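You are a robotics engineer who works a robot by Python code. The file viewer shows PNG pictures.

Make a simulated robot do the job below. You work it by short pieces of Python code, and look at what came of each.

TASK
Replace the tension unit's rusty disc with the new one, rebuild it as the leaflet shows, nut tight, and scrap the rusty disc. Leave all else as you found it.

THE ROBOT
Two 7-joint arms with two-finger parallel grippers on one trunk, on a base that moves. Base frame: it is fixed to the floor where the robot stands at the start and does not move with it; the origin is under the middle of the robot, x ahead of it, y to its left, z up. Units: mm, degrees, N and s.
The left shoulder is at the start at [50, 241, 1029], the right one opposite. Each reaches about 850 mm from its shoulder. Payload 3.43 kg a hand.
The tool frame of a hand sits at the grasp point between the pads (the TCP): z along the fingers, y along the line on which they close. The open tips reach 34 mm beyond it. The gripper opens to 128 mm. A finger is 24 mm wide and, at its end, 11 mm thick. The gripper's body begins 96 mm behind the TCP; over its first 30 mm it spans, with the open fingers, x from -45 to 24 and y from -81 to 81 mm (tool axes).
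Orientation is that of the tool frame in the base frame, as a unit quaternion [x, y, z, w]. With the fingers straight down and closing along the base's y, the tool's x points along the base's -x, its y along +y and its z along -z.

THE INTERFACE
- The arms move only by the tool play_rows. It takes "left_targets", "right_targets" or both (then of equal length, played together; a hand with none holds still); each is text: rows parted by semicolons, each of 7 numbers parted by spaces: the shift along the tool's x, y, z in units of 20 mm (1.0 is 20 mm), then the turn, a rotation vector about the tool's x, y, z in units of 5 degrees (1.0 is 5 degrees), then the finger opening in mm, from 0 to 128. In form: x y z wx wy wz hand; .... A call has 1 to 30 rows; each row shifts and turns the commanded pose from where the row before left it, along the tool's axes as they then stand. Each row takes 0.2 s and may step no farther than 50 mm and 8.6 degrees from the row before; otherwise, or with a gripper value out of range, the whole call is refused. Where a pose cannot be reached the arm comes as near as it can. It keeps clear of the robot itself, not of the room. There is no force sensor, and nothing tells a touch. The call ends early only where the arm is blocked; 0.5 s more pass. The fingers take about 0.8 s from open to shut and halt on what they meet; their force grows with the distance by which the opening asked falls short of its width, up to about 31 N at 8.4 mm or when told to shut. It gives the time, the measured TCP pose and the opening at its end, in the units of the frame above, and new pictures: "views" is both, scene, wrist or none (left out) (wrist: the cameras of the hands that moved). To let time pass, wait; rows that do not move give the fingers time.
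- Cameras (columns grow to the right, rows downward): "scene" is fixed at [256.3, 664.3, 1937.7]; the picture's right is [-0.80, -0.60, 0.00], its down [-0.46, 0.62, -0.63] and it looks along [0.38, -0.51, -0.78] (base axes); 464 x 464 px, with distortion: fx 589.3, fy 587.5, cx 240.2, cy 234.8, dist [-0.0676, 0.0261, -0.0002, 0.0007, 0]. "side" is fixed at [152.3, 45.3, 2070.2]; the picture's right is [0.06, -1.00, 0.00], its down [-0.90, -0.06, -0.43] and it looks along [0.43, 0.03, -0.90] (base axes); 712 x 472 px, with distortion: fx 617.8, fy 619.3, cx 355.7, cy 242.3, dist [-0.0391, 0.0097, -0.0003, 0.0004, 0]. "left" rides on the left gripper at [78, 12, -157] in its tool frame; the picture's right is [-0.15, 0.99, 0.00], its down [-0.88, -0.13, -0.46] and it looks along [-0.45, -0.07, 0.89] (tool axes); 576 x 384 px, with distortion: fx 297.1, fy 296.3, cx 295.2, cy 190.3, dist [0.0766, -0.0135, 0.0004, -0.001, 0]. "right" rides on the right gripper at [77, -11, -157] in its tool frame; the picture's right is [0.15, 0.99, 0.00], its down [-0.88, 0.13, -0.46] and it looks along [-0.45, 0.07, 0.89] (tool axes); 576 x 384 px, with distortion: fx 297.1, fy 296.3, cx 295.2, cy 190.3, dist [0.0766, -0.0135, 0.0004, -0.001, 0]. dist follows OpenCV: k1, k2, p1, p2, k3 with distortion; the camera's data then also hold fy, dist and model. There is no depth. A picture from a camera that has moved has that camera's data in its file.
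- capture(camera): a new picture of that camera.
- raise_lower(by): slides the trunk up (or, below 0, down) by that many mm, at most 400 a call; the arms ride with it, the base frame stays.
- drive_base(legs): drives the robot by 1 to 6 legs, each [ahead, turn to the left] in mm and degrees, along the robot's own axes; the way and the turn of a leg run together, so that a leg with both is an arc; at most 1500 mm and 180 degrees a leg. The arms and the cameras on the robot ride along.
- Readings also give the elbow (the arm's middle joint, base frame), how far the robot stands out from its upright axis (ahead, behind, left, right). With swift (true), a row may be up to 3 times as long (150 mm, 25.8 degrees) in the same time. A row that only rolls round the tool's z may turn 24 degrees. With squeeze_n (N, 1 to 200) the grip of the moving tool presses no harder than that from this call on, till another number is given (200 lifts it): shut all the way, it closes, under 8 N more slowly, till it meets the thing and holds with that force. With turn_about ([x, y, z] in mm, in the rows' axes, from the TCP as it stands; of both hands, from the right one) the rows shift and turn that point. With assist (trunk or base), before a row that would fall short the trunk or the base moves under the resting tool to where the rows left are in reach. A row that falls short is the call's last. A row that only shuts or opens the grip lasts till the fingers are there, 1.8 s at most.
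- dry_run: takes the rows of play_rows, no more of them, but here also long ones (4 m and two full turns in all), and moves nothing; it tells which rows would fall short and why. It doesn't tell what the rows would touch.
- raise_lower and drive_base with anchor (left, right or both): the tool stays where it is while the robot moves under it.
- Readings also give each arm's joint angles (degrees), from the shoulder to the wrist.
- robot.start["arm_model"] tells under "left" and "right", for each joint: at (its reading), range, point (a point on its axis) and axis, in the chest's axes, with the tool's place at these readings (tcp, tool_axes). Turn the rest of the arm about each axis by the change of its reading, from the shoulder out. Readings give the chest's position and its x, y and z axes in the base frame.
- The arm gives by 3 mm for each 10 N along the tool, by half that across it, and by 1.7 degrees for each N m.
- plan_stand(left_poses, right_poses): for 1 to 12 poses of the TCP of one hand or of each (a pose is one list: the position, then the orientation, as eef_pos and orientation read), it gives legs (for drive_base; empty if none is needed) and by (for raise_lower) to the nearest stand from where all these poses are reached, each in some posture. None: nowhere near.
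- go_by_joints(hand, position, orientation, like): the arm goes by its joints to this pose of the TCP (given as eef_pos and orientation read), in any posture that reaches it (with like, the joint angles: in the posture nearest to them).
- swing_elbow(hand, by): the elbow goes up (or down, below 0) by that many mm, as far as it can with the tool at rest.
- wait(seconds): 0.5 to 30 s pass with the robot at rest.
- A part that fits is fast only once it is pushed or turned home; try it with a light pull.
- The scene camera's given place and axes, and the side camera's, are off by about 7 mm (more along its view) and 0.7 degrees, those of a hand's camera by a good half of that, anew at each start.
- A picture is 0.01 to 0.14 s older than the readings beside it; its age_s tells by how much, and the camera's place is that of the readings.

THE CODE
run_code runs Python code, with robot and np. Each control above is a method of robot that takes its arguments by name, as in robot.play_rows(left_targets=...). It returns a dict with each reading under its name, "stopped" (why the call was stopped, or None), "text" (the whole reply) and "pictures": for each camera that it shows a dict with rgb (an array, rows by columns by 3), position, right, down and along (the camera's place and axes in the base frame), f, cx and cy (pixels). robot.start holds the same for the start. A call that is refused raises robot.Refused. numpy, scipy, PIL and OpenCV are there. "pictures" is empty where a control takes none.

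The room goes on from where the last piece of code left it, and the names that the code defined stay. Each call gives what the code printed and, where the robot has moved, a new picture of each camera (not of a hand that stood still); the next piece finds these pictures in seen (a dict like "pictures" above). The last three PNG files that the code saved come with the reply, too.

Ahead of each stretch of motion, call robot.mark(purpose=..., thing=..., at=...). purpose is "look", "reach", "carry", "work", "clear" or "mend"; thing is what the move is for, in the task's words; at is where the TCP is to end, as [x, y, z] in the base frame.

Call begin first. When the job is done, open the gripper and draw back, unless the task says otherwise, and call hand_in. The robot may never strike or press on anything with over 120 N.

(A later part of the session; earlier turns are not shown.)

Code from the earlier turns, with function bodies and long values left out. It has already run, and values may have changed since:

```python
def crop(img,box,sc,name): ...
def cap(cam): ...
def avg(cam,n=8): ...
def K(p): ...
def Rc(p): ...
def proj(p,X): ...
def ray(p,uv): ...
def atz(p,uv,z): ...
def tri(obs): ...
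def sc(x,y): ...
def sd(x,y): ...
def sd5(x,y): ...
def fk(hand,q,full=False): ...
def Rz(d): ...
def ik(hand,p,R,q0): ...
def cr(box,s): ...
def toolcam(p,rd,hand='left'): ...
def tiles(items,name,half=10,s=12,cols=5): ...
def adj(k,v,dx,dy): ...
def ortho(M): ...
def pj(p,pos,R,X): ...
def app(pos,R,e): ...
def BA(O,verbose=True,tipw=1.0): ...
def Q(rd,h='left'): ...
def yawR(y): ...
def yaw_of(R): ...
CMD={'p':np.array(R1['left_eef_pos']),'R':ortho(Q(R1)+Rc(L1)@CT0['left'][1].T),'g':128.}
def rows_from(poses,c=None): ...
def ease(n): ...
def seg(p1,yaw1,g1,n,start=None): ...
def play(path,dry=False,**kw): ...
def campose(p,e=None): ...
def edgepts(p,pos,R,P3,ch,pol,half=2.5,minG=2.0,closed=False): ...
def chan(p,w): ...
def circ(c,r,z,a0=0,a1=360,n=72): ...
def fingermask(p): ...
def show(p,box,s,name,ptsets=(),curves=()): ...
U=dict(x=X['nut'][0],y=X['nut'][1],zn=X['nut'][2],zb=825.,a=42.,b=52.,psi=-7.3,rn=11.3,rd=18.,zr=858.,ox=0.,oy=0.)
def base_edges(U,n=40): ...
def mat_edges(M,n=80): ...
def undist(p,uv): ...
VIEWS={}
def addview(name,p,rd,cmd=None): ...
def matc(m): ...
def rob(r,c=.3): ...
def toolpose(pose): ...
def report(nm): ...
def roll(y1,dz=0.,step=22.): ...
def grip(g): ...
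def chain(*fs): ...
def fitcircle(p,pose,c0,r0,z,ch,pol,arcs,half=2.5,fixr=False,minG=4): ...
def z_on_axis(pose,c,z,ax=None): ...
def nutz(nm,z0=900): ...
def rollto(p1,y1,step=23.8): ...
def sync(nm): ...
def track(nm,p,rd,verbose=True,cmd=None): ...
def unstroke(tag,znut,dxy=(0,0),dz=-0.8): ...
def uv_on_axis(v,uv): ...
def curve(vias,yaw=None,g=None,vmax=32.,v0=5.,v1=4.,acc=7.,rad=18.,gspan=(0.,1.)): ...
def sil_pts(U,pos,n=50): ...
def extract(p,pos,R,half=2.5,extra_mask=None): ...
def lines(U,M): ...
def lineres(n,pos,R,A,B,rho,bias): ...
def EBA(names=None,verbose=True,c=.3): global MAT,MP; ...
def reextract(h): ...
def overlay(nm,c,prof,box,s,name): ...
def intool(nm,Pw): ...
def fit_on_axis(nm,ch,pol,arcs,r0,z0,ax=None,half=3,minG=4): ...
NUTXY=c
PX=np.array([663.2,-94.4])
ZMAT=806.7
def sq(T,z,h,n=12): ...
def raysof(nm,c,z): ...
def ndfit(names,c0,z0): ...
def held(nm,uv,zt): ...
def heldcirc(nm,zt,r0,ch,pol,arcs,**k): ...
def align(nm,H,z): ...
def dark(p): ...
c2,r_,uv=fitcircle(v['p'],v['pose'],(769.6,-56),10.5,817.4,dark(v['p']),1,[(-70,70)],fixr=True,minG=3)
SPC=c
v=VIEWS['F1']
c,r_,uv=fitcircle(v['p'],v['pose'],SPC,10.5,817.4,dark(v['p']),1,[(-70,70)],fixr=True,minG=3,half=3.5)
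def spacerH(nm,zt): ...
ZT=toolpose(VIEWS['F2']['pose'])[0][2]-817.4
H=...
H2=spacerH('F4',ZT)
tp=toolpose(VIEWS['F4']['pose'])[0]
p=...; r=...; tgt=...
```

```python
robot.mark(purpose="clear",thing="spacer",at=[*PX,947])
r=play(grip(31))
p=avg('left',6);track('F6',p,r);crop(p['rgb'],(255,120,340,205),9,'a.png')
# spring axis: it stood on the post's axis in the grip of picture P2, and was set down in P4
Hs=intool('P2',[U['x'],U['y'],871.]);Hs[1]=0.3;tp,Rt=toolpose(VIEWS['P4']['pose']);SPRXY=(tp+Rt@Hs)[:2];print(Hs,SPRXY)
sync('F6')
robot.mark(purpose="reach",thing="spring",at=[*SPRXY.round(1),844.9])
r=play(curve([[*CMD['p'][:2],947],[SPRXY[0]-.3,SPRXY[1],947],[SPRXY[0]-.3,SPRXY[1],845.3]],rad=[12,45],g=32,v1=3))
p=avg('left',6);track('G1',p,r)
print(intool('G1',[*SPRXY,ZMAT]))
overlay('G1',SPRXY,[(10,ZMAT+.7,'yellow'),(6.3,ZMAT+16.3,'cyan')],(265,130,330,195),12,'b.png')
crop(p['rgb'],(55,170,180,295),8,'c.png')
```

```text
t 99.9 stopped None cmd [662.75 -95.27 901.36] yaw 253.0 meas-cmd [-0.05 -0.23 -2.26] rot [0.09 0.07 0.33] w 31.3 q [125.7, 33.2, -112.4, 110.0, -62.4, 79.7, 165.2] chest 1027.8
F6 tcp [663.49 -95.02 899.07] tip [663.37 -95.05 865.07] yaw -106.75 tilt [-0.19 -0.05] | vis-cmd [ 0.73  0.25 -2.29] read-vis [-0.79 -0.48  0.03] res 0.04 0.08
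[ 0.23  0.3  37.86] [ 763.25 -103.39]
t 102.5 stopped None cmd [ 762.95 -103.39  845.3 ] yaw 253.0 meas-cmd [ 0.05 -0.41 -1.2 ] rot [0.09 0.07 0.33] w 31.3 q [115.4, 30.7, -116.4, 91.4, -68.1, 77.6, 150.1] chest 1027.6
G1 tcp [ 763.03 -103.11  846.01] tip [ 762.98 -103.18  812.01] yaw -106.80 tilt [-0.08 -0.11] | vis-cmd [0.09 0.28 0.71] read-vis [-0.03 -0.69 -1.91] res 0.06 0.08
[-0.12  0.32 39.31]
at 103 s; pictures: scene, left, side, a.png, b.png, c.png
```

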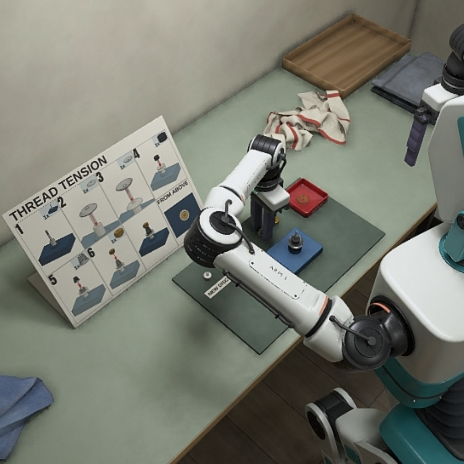

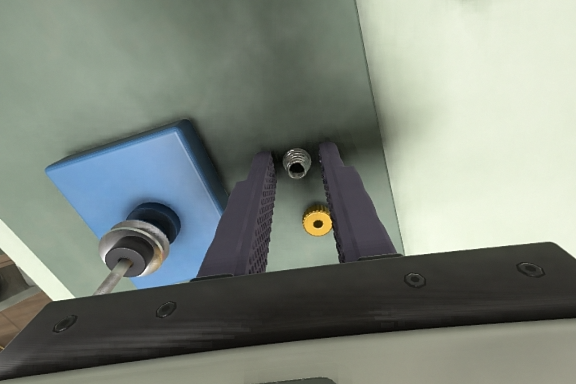

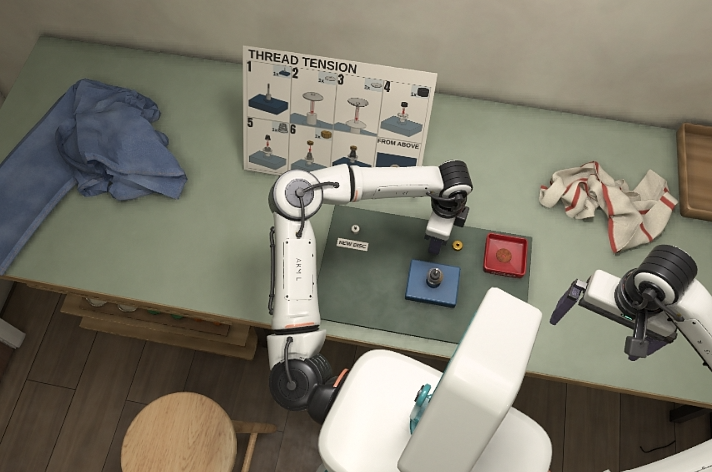

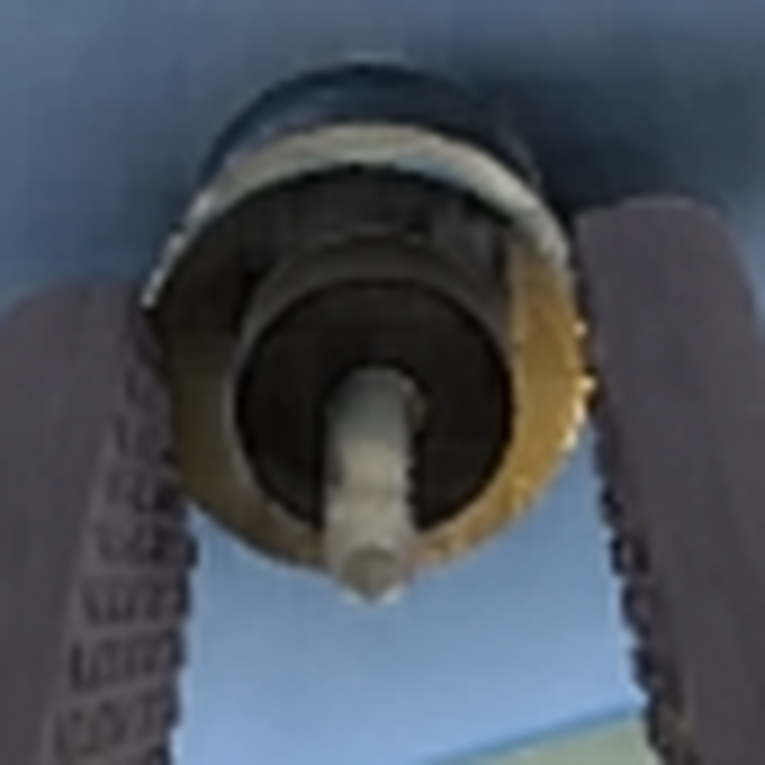

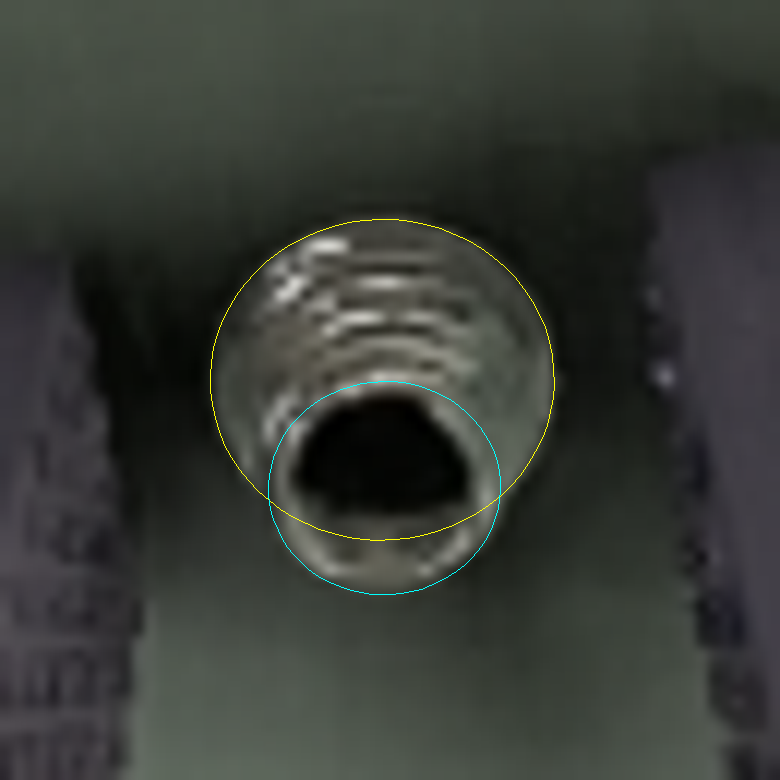

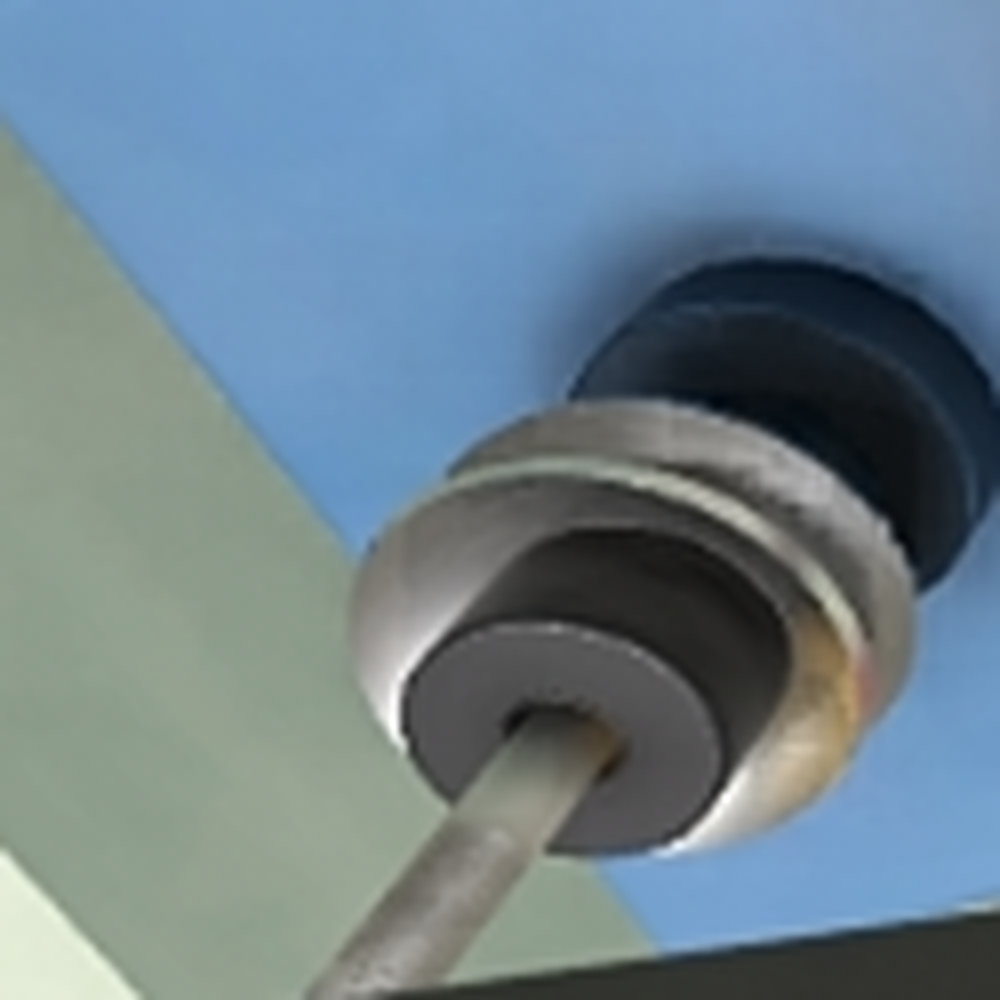

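```python
r=play(grip(0),squeeze_n=12)
p=avg('left',4);track('G2',p,r);crop(p['rgb'],(265,130,330,195),10,'a.png')
ZT=toolpose(VIEWS['G2']['pose'])[0][2]-ZMAT;H=np.array([-0.1,0.3,ZT]);print(ZT)
if 16<r['left_width']<21:
    sync('G2');xy=np.array([U['x'],U['y']])-(yawR(253)@H)[:2]
    robot.mark(purpose="carry",thing="spring",at=[*xy.round(1),round(870.4+ZT,1)])
    r=play(curve([[*CMD['p'][:2],951],[*xy,951],[*xy,892+ZT]],rad=[60,9],v1=3))
    p=avg('left',6);track('G3',p,r);align('G3',H,0)
    tp,Rt=toolpose(VIEWS['G3']['pose']);hw=tp+Rt@H
    overlay('G3',hw[:2],[(10,hw[2]+.7,'yellow'),(6.3,hw[2]+16.3,'cyan')],(265,125,330,195),12,'b.png')
```

```text
t 103.9 stopped None cmd [ 762.95 -103.39  845.3 ] yaw 253.0 meas-cmd [ 0.05 -0.41 -1.2 ] rot [0.09 0.07 0.33] w 18.4 q [115.4, 30.7, -116.4, 91.4, -68.1, 77.6, 150.1] chest 1027.6
G2 tcp [ 762.95 -103.09  845.75] tip [ 762.92 -103.15  811.75] yaw -106.81 tilt [-0.05 -0.11] | vis-cmd [0.01 0.3  0.45] read-vis [ 0.05 -0.71 -1.65] res 0.03 0.08
39.05196926373412
t 106.3 stopped None cmd [663.07 -94.2  931.05] yaw 253.0 meas-cmd [ 0.83 -0.4   1.25] rot [0.09 0.07 0.17] w 18.4 q [128.7, 33.2, -110.4, 107.5, -58.8, 83.7, 163.6] chest 1029.0
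G3 tcp [663.47 -94.05 932.82] tip [663.35 -94.07 898.82] yaw -106.79 tilt [-0.2  -0.04] | vis-cmd [0.4  0.15 1.77] read-vis [ 0.43 -0.55 -0.52] res 0.03 0.07
hole at [663.59 -94.26 893.77] to go [-0.27 -0.13]
at 106 s; pictures: scene, left, side, a.png, b.png
```

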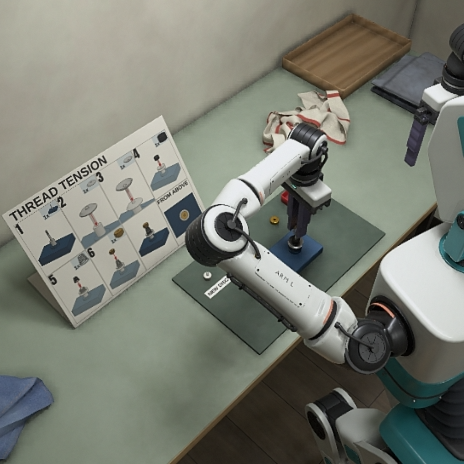

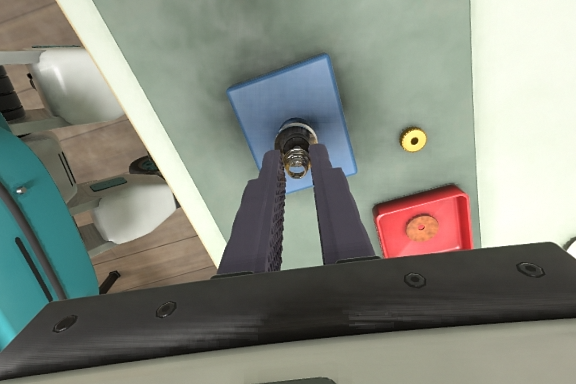

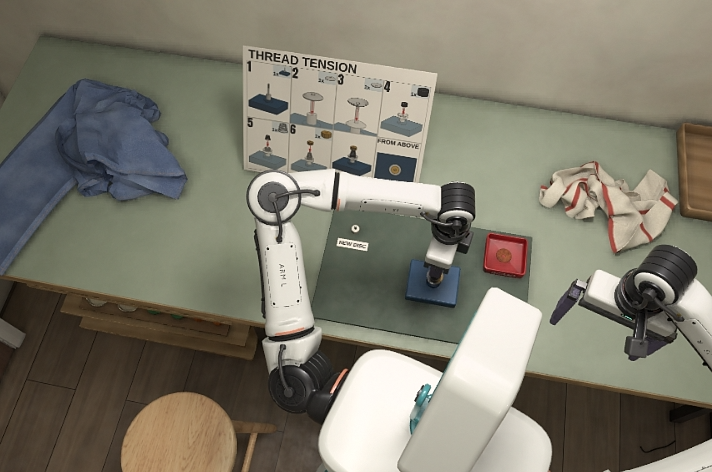

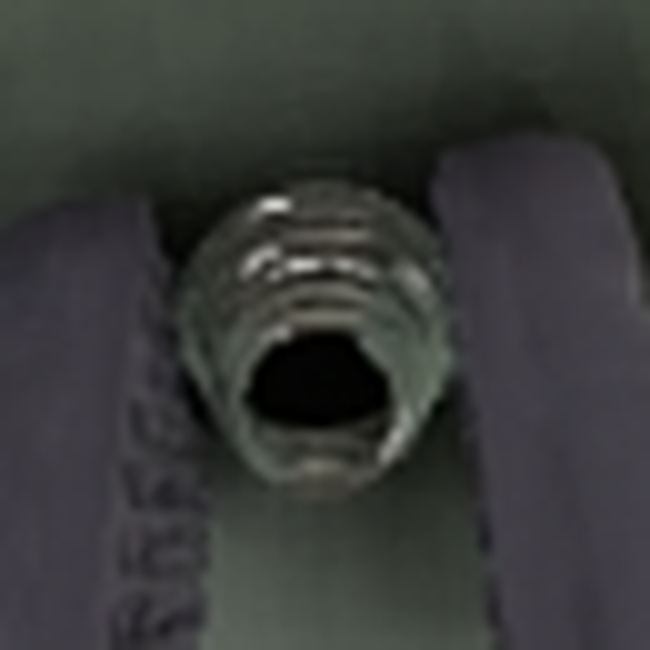

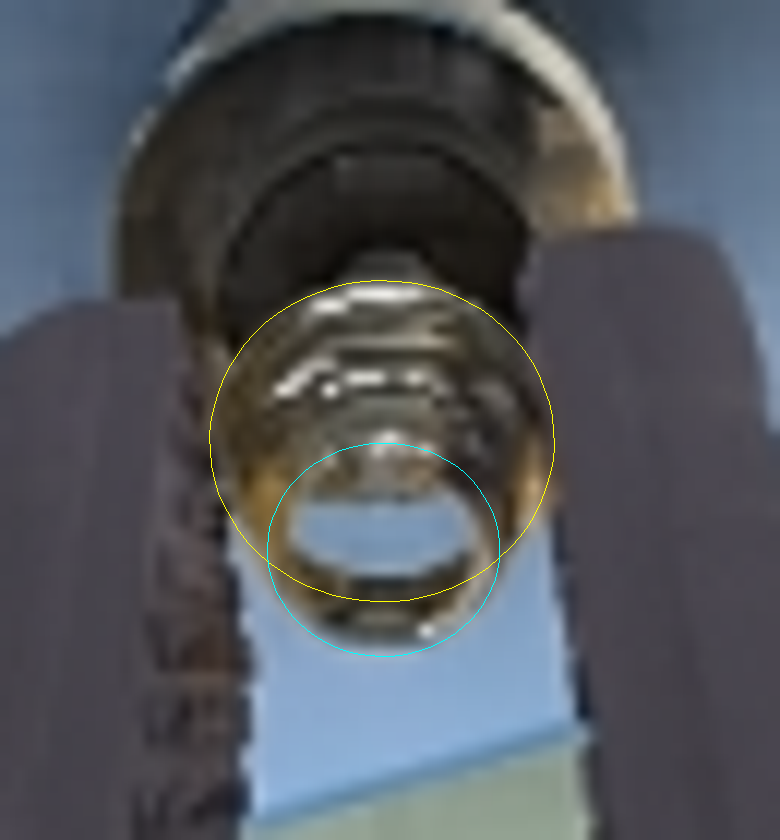

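```python
sync('G3');tgt=align('G3',H,870.2+ZT)
r=play(curve([tgt],vmax=8,v0=4,v1=2,acc=2.5))
p=avg('left',6);track('G4',p,r);align('G4',H,0)
crop(p['rgb'],(255,120,340,205),9,'b.png')
```

```text
hole at [663.59 -94.26 893.77] to go [-0.27 -0.13]
t 107.6 stopped None cmd [663.2  -94.17 909.25] yaw 253.0 meas-cmd [-0.1  -0.63  0.25] rot [0.   0.   0.17] w 18.4 q [126.7, 33.3, -111.7, 109.5, -61.4, 80.9, 164.8] chest 1029.1
G4 tcp [663.03 -94.57 909.67] tip [663.03 -94.62 875.67] yaw -106.76 tilt [-0.02 -0.09] | vis-cmd [-0.17 -0.4   0.41] read-vis [ 0.07 -0.23 -0.17] res 0.04 0.08
hole at [663.28 -94.81 870.61] to go [0.04 0.43]
at 108 s; pictures: scene, left, side, b.png
```

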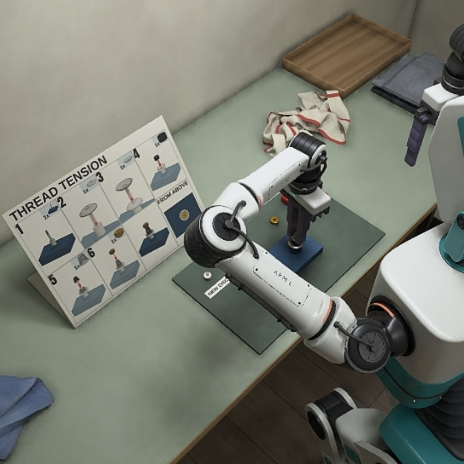

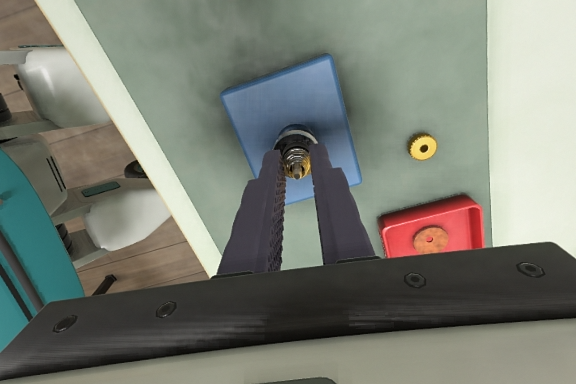

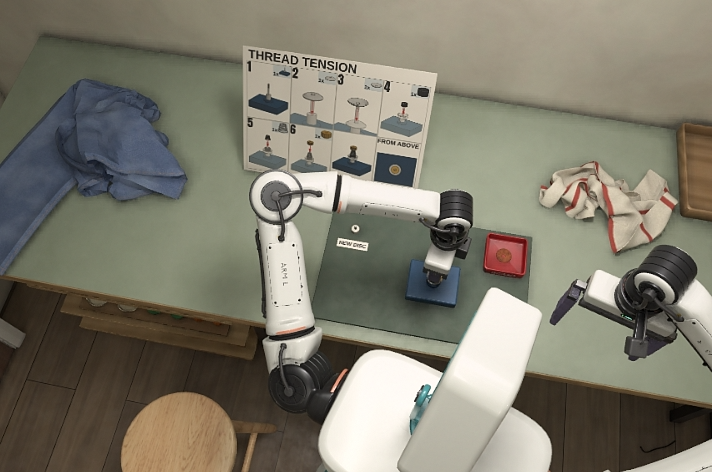

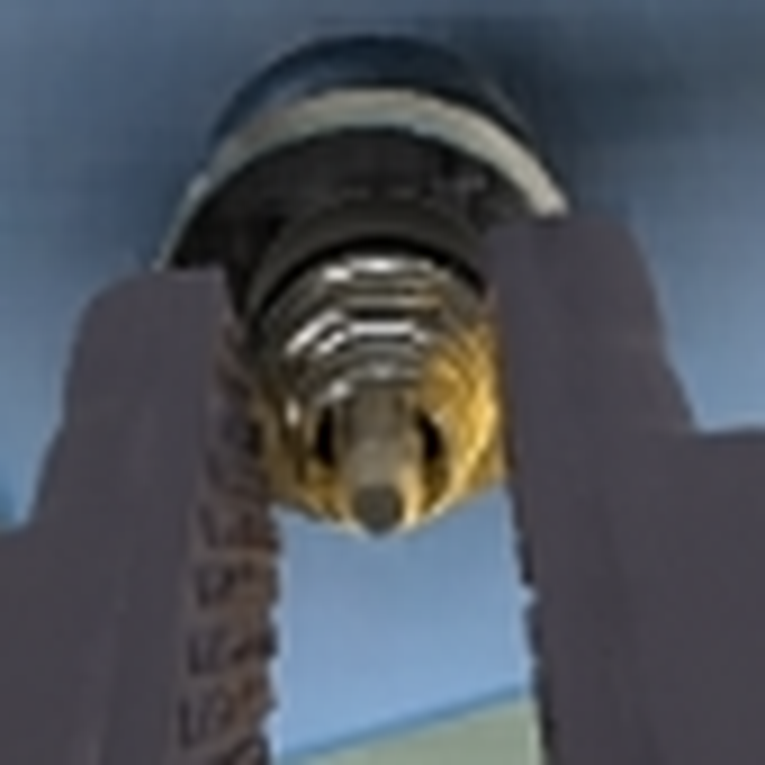

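```python
robot.mark(purpose="clear",thing="spring",at=[*PX,947])
r=play(grip(31))
p=avg('left',6);track('G5',p,r);crop(p['rgb'],(255,120,340,205),9,'a.png')
# nut's place and height on the mat from several views
rays=[]
for nm in['N3','P1','P5','Q1','E7','G1','G5']:
    v=VIEWS[nm];c,r_,uv=fitcircle(v['p'],v['pose'],NUTXY,11.3,818,chan(v['p'],[1,0,-1]),-1,[(-70,70)],fixr=True);print(nm,c,len(uv));rays.append(raysof(nm,c,818))
A=sum(np.eye(3)-np.outer(d,d) for o,d in rays);b=sum((np.eye(3)-np.outer(d,d))@o for o,d in rays);NP=np.linalg.solve(A,b);print(NP,np.array([np.linalg.norm(np.cross(NP-o,d)) for o,d in rays]))
sync('G5')
robot.mark(purpose="reach",thing="nut",at=[*NP[:2].round(1),844.6])
r=play(curve([[*CMD['p'][:2],947],[NP[0]-.3,NP[1],947],[NP[0]-.3,NP[1],844.6]],rad=[12,45],g=34,gspan=(.2,.6),v1=3,yaw=256))
p=avg('left',6);track('H1',p,r)
v=VIEWS['H1'];c,r_,uv=fitcircle(p,v['pose'],NP[:2],11.3,NP[2],chan(p,[1,0,-1]),-1,[(-70,70)],fixr=True);print(c,intool('H1',[*c,NP[2]]),intool('H1',NP))
crop(p['rgb'],(265,130,330,195),10,'b.png')
crop(p['rgb'],(0,120,170,260),7,'c.png')
```

```text
t 108.4 stopped None cmd [663.2  -94.17 909.25] yaw 253.0 meas-cmd [-0.8  -0.43 -2.05] rot [0.   0.   0.17] w 31.0 q [126.5, 33.3, -111.8, 109.6, -61.5, 80.6, 164.9] chest 1028.9
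G5 tcp [663.02 -94.67 907.49] tip [662.99 -94.71 873.49] yaw -106.83 tilt [-0.05 -0.07] | vis-cmd [-0.18 -0.5  -1.77] read-vis [-0.62  0.07 -0.29] res 0.03 0.06
N3 [ 758.8  -149.49] 35
P1 [ 758.73 -149.39] 35
P5 [ 758.6  -149.59] 35
Q1 [ 758.78 -149.48] 35
E7 [ 758.8  -149.41] 35
G1 [ 758.57 -149.9 ] 35
G5 [ 758.71 -149.55] 35
[ 758.69 -149.37  818.31] [0.15 0.14 0.04 0.05 0.12 0.28 0.06]
t 110.9 stopped None cmd [ 758.39 -149.37  844.6 ] yaw 256.0 meas-cmd [-0.69  0.57  1.3 ] rot [-0.2  -0.3   0.28] w 34.0 q [114.0, 22.9, -115.6, 85.3, -66.4, 77.1, 154.5] chest 1029.5
H1 tcp [ 758.02 -148.03  846.72] tip [ 758.1  -148.15  812.72] yaw -103.88 tilt [ 0.13 -0.19] | vis-cmd [-0.37  1.34  2.12] read-vis [-0.32 -0.77 -0.82] res 0.04 0.14
[ 758.96 -149.24] [-0.87  1.11 28.42] [-1.06  0.88 28.42]
at 111 s; pictures: scene, left, side, a.png, b.png, c.png
```

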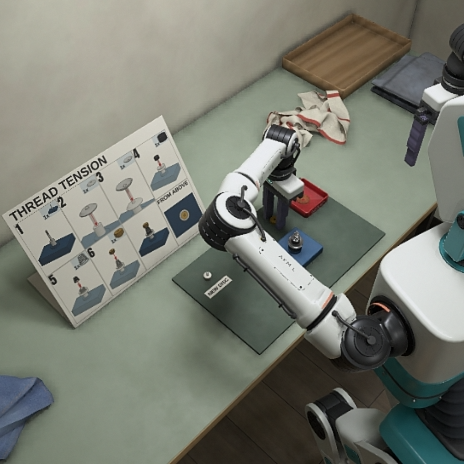

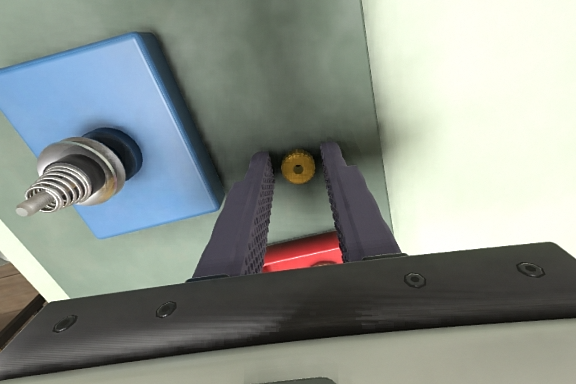

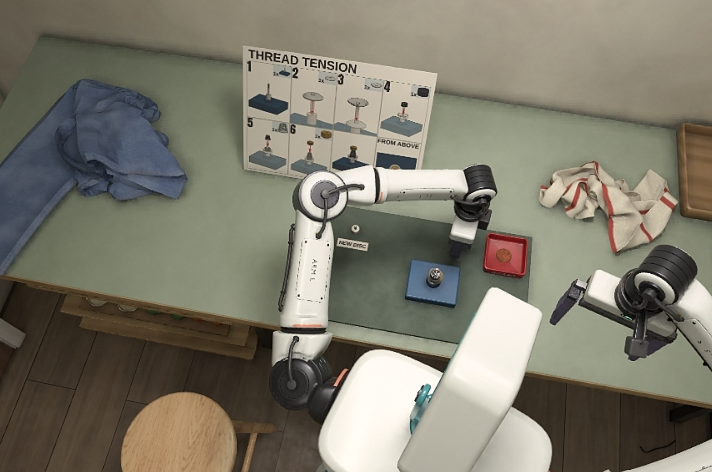

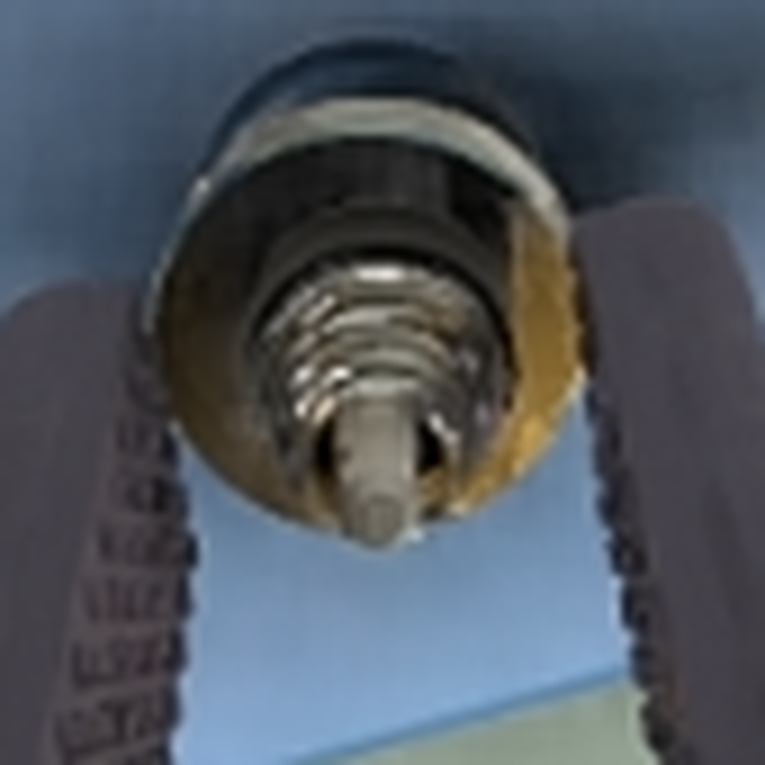

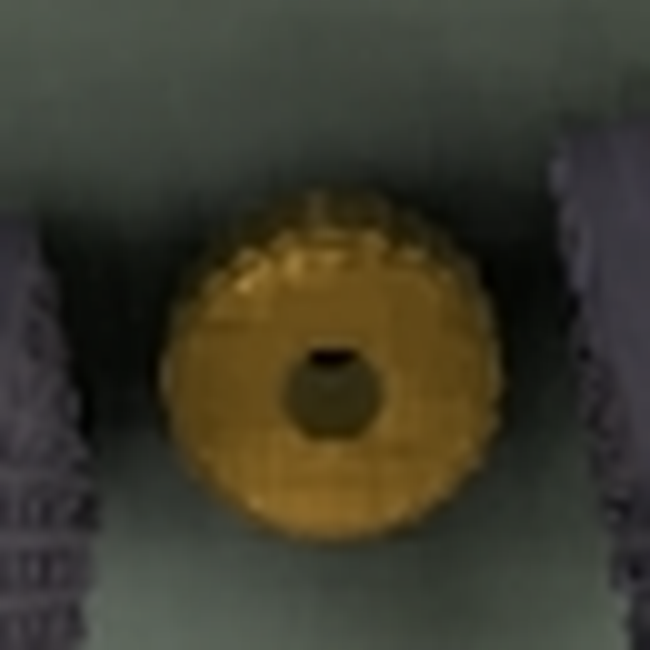

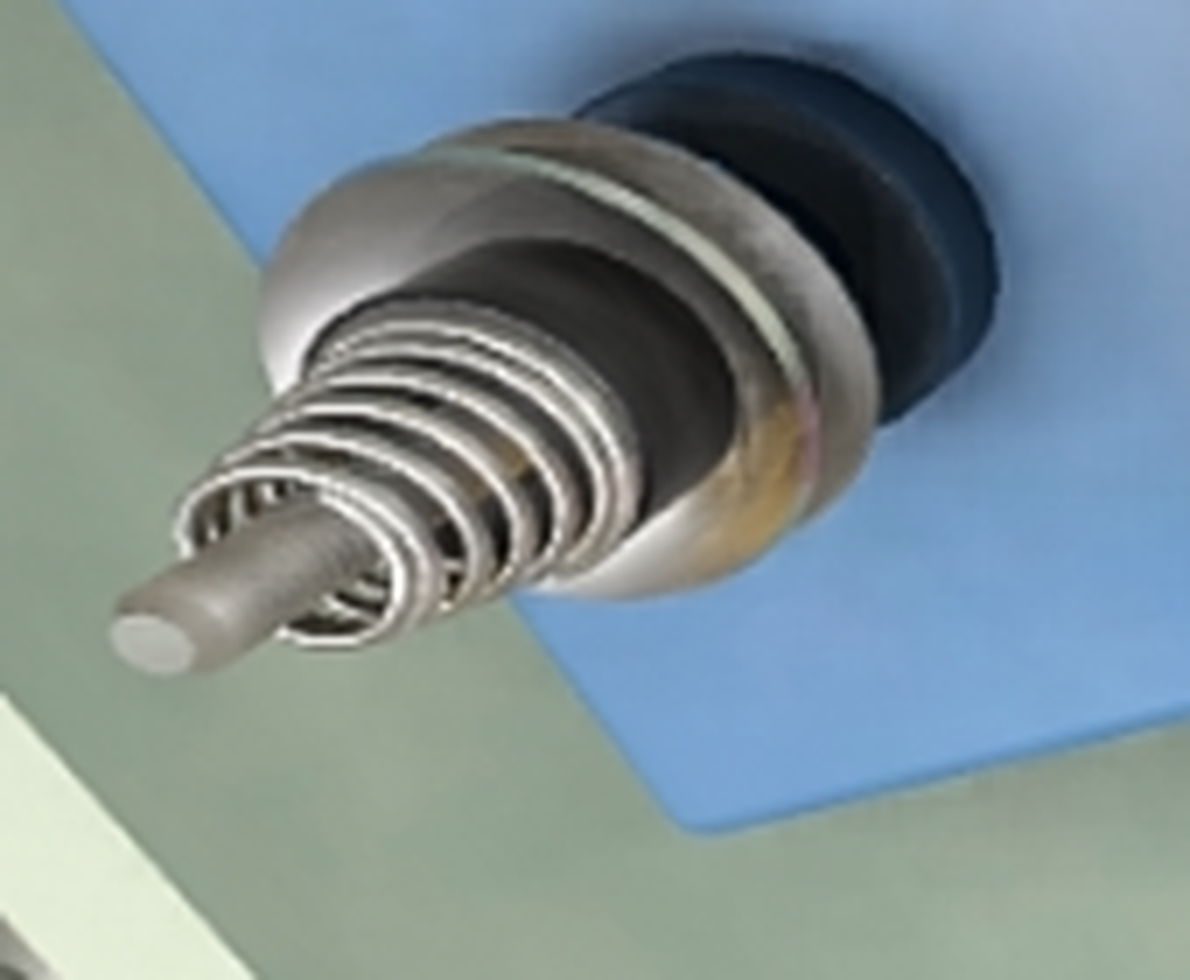

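```python
def nutH(nm,zt):
    return heldcirc(nm,zt,11.3,chan(VIEWS[nm]['p'],[1,0,-1]),-1,[(-60,60)],fixr=True,half=3.5)[0]
tp=sync('H1');Rt=toolpose(VIEWS['H1']['pose'])[1]
tgt=tp+Rt@np.array([-0.9-0.1,1.05-0.3,0]);tgt[2]=844.7
r=play(seg(tgt,256,31,2))
p=avg('left',4);track('H2',p,r);tp=toolpose(VIEWS['H2']['pose'])[0];h=nutH('H2',tp[2]-818.3);print(h)
if abs(h[0])<.8 and tp[2]>842.6:
    r=play(grip(0),squeeze_n=200)
    p=avg('left',6);track('H3',p,r);tp=toolpose(VIEWS['H3']['pose'])[0];ZT=tp[2]-818.3;H=nutH('H3',ZT);print(H)
crop(p['rgb'],(265,130,330,195),10,'b.png')
```

```text
t 111.9 stopped None cmd [ 758.51 -149.18  844.7 ] yaw 256.0 meas-cmd [ 0.69 -1.42 -1.9 ] rot [-0.2  -0.3   0.28] w 33.3 q [113.6, 22.5, -115.6, 84.9, -66.5, 76.9, 154.6] chest 1029.5
H2 tcp [ 757.88 -150.12  843.25] tip [ 757.99 -150.26  809.25] yaw -103.85 tilt [ 0.18 -0.23] | vis-cmd [-0.63 -0.94 -1.45] read-vis [ 1.32 -0.48 -0.45] res 0.04 0.09
[ 1.02  0.6  24.95]
at 112 s; pictures: scene, side, b.png
```

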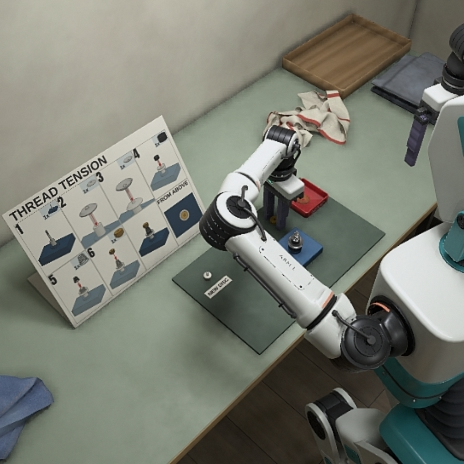

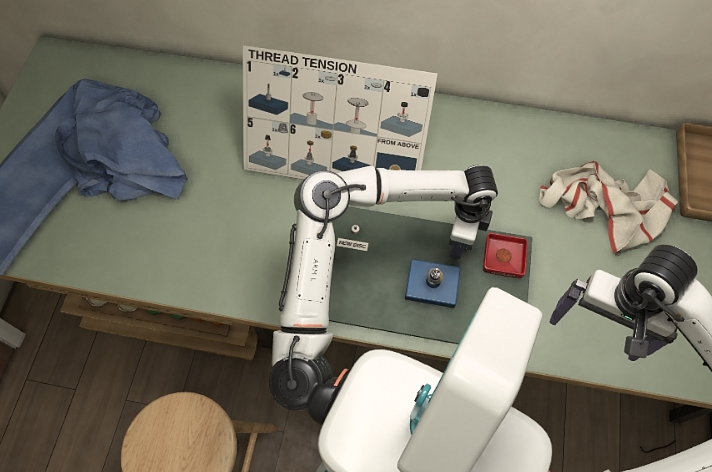

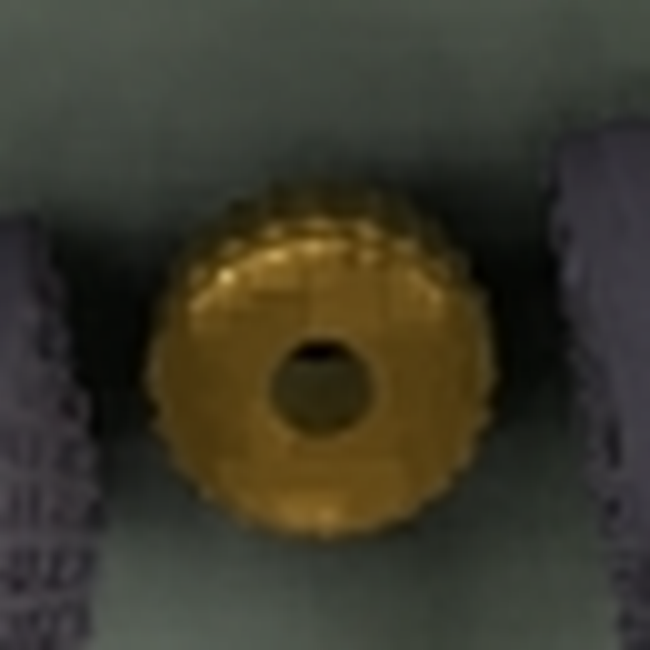

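```python
r=play(grip(0),squeeze_n=200)
p=avg('left',6);track('H3',p,r);tp=toolpose(VIEWS['H3']['pose'])[0];ZT=tp[2]-818.3;H=nutH('H3',ZT);print(H)
crop(p['rgb'],(265,130,330,195),10,'a.png')
if 19<r['left_width']<23.5:
    sync('H3');xy=np.array([U['x'],U['y']])-(yawR(256)@H)[:2]
    robot.mark(purpose="carry",thing="nut",at=[*xy.round(1),round(903+ZT,1)])
    r=play(curve([[*CMD['p'][:2],948],[*xy,948],[*xy,896.5+4+11.6+ZT]],rad=[55,9],v1=3))
    p=avg('left',6);track('H4',p,r);H=nutH('H4',ZT);print(H);align('H4',H,0)
    crop(p['rgb'],(265,125,330,195),11,'b.png')
```

```text
t 112.7 stopped None cmd [ 758.51 -149.18  844.7 ] yaw 256.0 meas-cmd [ 0.79 -1.42 -1.9 ] rot [-0.2  -0.3   0.28] w 21.7 q [113.6, 22.5, -115.6, 85.0, -66.5, 76.8, 154.6] chest 1029.5
H3 tcp [ 757.89 -150.1   843.27] tip [ 758.02 -150.26  809.27] yaw -103.85 tilt [ 0.22 -0.26] | vis-cmd [-0.62 -0.92 -1.43] read-vis [ 1.41 -0.5  -0.47] res 0.04 0.09
[ 1.    0.43 24.97]
t 115.0 stopped None cmd [662.66 -95.25 937.07] yaw 256.0 meas-cmd [ 1.04 -1.15  0.03] rot [0.25 0.05 0.35] w 21.6 q [129.4, 32.5, -110.7, 106.7, -58.0, 83.9, 166.2] chest 1028.6
H4 tcp [663.65 -96.36 937.31] tip [663.56 -96.28 903.31] yaw -103.73 tilt [-0.15  0.13] | vis-cmd [ 0.99 -1.11  0.24] read-vis [ 0.05 -0.04 -0.21] res 0.04 0.08
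[ 1.22  0.36 24.97]
hole at [664.23 -95.2  912.34] to go [-0.9   0.82]
at 115 s; pictures: scene, left, side, a.png, b.png
```

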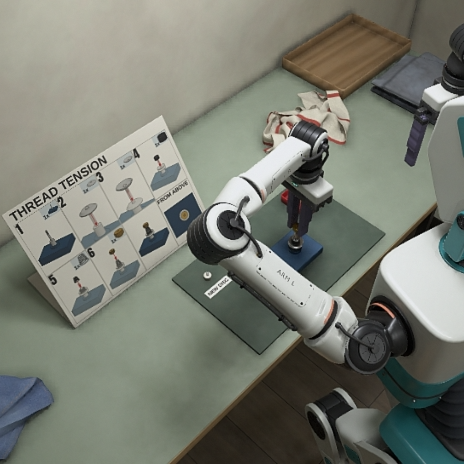

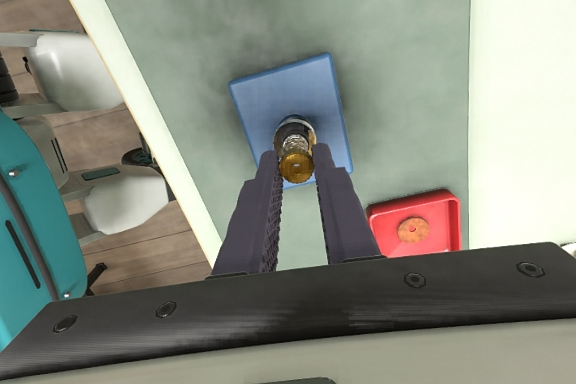

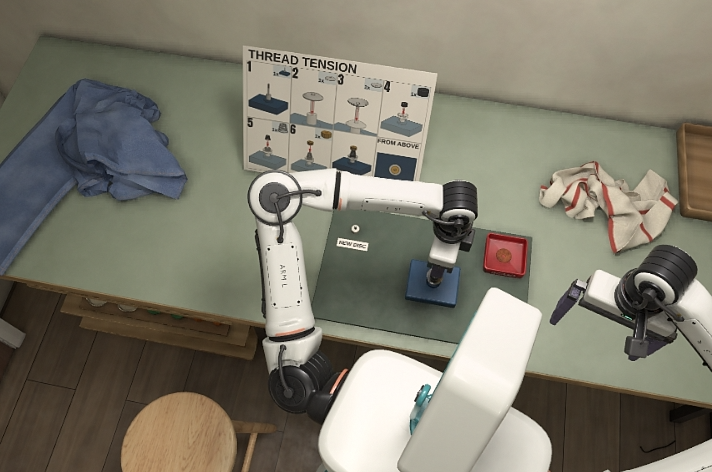

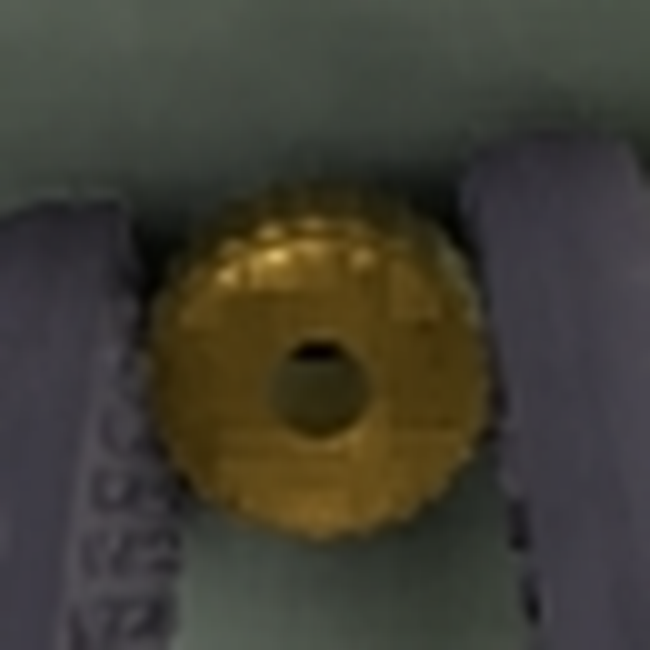

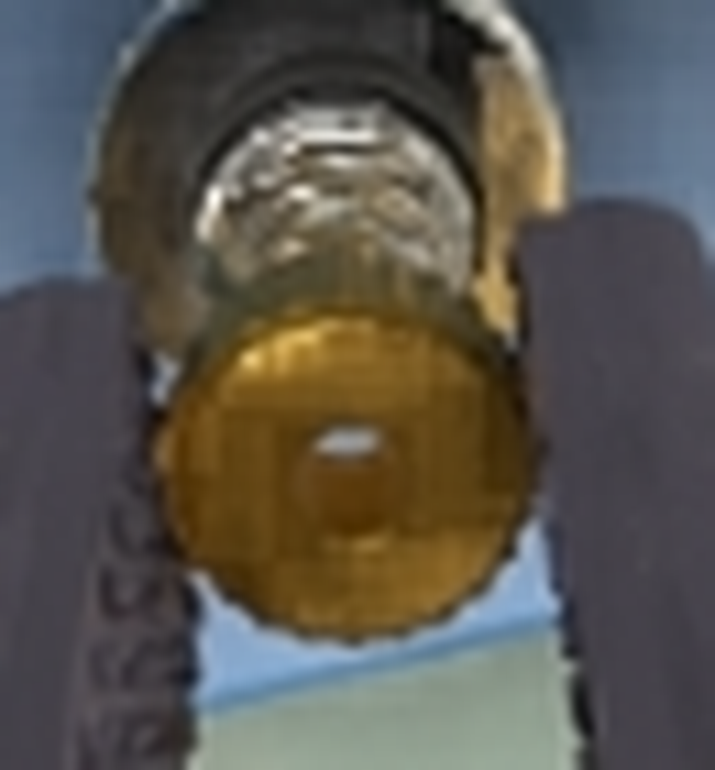

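```python
H=np.array([1.12,0.38,ZT])
tgt=align('H4',H,0);tp=toolpose(VIEWS['H4']['pose'])[0]
d=(tgt-tp)[:2]*0.7
sync('H4');start=CMD['p'].copy()
r=play(curve([start+[*d,-2.5],[*(start[:2]+d),902.6+ZT]],vmax=3,v0=2,v1=1.5,acc=1,rad=1))
p=avg('left',6);track('H5',p,r);H2=nutH('H5',ZT);print(H2);align('H5',H2,0)
crop(p['rgb'],(265,125,330,195),11,'b.png')
rr=avg('right',4);crop(rr['rgb'],(462,140,552,225),9,'c.png')
```

```text
hole at [664.22 -95.3  912.34] to go [-0.89  0.92]
t 116.1 stopped None cmd [663.02 -95.71 927.57] yaw 256.0 meas-cmd [-0.12 -0.09  0.63] rot [ 0.16 -0.02  0.19] w 21.6 q [128.8, 32.8, -111.1, 107.8, -58.9, 82.8, 166.7] chest 1028.7
H5 tcp [662.95 -95.35 928.  ] tip [662.92 -95.3  894.  ] yaw -103.81 tilt [-0.05  0.09] | vis-cmd [-0.08  0.36  0.43] read-vis [-0.05 -0.45  0.2 ] res 0.04 0.07
[ 1.25  0.31 24.97]
hole at [663.53 -94.18 903.03] to go [-0.2 -0.2]
at 116 s; pictures: scene, left, side, b.png, c.png
```

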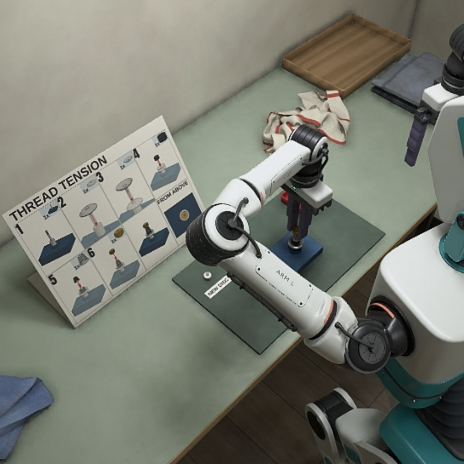

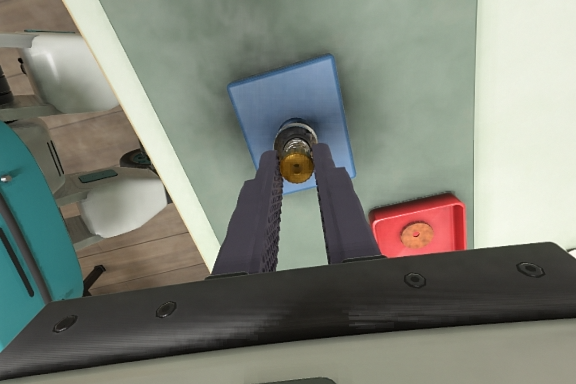

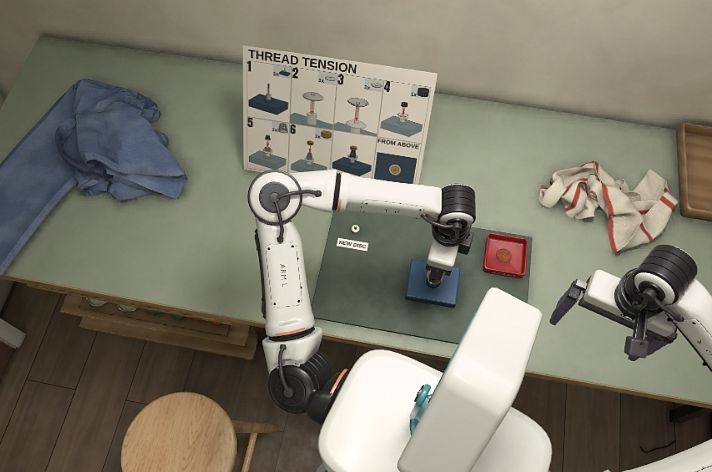

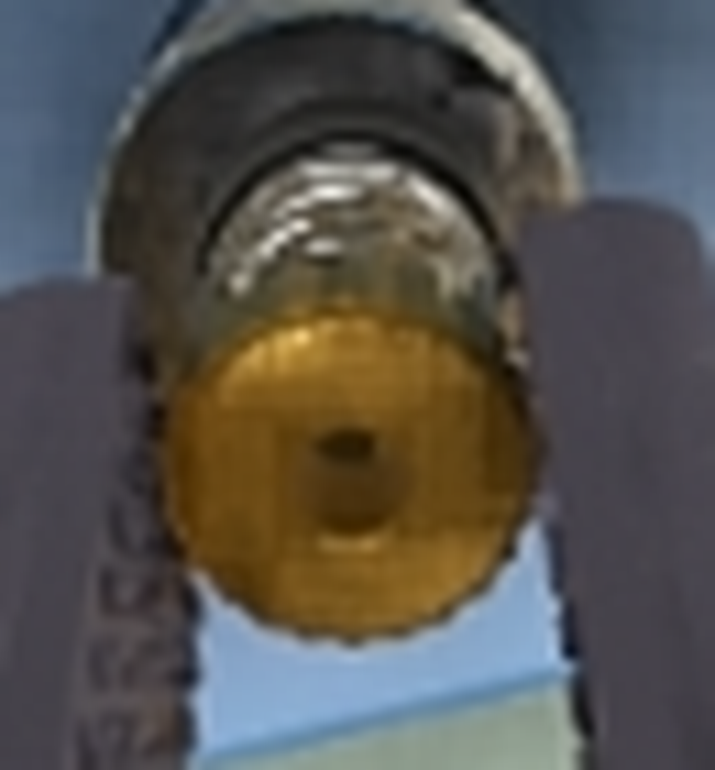

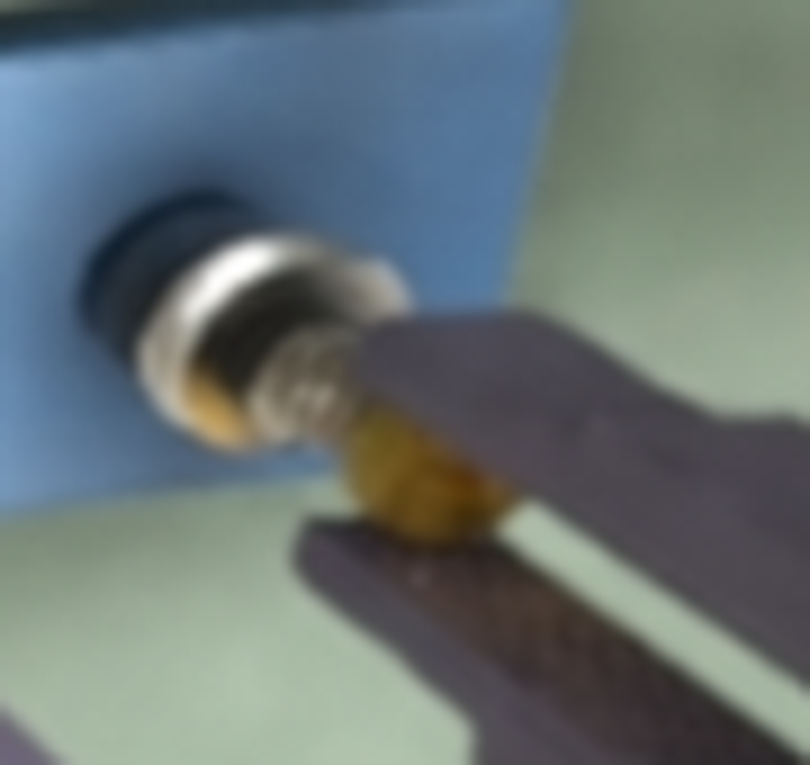

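```python
def orbit(y1,dz,Hh,step=22.5,pre=0.):
    c=CMD['p']+CMD['R']@np.array([Hh[0],Hh[1],0]);y0=CMD['yaw'];n=int(np.ceil(abs(y1-y0)/step));out=[]
    for i in range(1,n+1):
        y=y0+(y1-y0)*i/n;out.append((c-yawR(y)@np.array([Hh[0],Hh[1],0])+np.array([0,0,dz*i/n]),y,CMD['g']))
    return out
robot.mark(purpose="work",thing="nut",at=[663.3,-94.4,927])
path=chain(lambda:[(CMD['p']+np.array([0,0,-1.3]),CMD['yaw'],0)],lambda:orbit(240,-.05,(1.15,.15),8.1),lambda:orbit(-80,-.9,(1.15,.15),21.5))
try:
    r=play(path)
except robot.Refused as ex_:
    print('refused',ex_);r=None
if r:
    p=avg('left',6);track('T1',p,r);nutz('T1',902);print(nutH('T1',ZT))
    crop(p['rgb'],(265,125,330,195),11,'b.png')
```

```text
t 120.3 stopped None cmd [663.5  -95.79 925.32] yaw -80.0 meas-cmd [-1.    0.39  1.58] rot [0.07 0.09 0.46] w 21.6 q [101.5, 35.0, -78.7, 107.9, -74.9, 103.8, -160.2] chest 1029.5
T1 tcp [663.48 -95.35 926.98] tip [663.36 -95.43 892.98] yaw -79.41 tilt [-0.2  -0.12] | vis-cmd [-0.02  0.44  1.66] read-vis [-0.98 -0.05 -0.08] res 0.04 0.11
T1 25 nut z 901.54 side -0.27 tcp z 926.98 px [296.4  167.27]
[ 1.2   0.41 24.97]
at 120 s; pictures: scene, left, side, b.png
```

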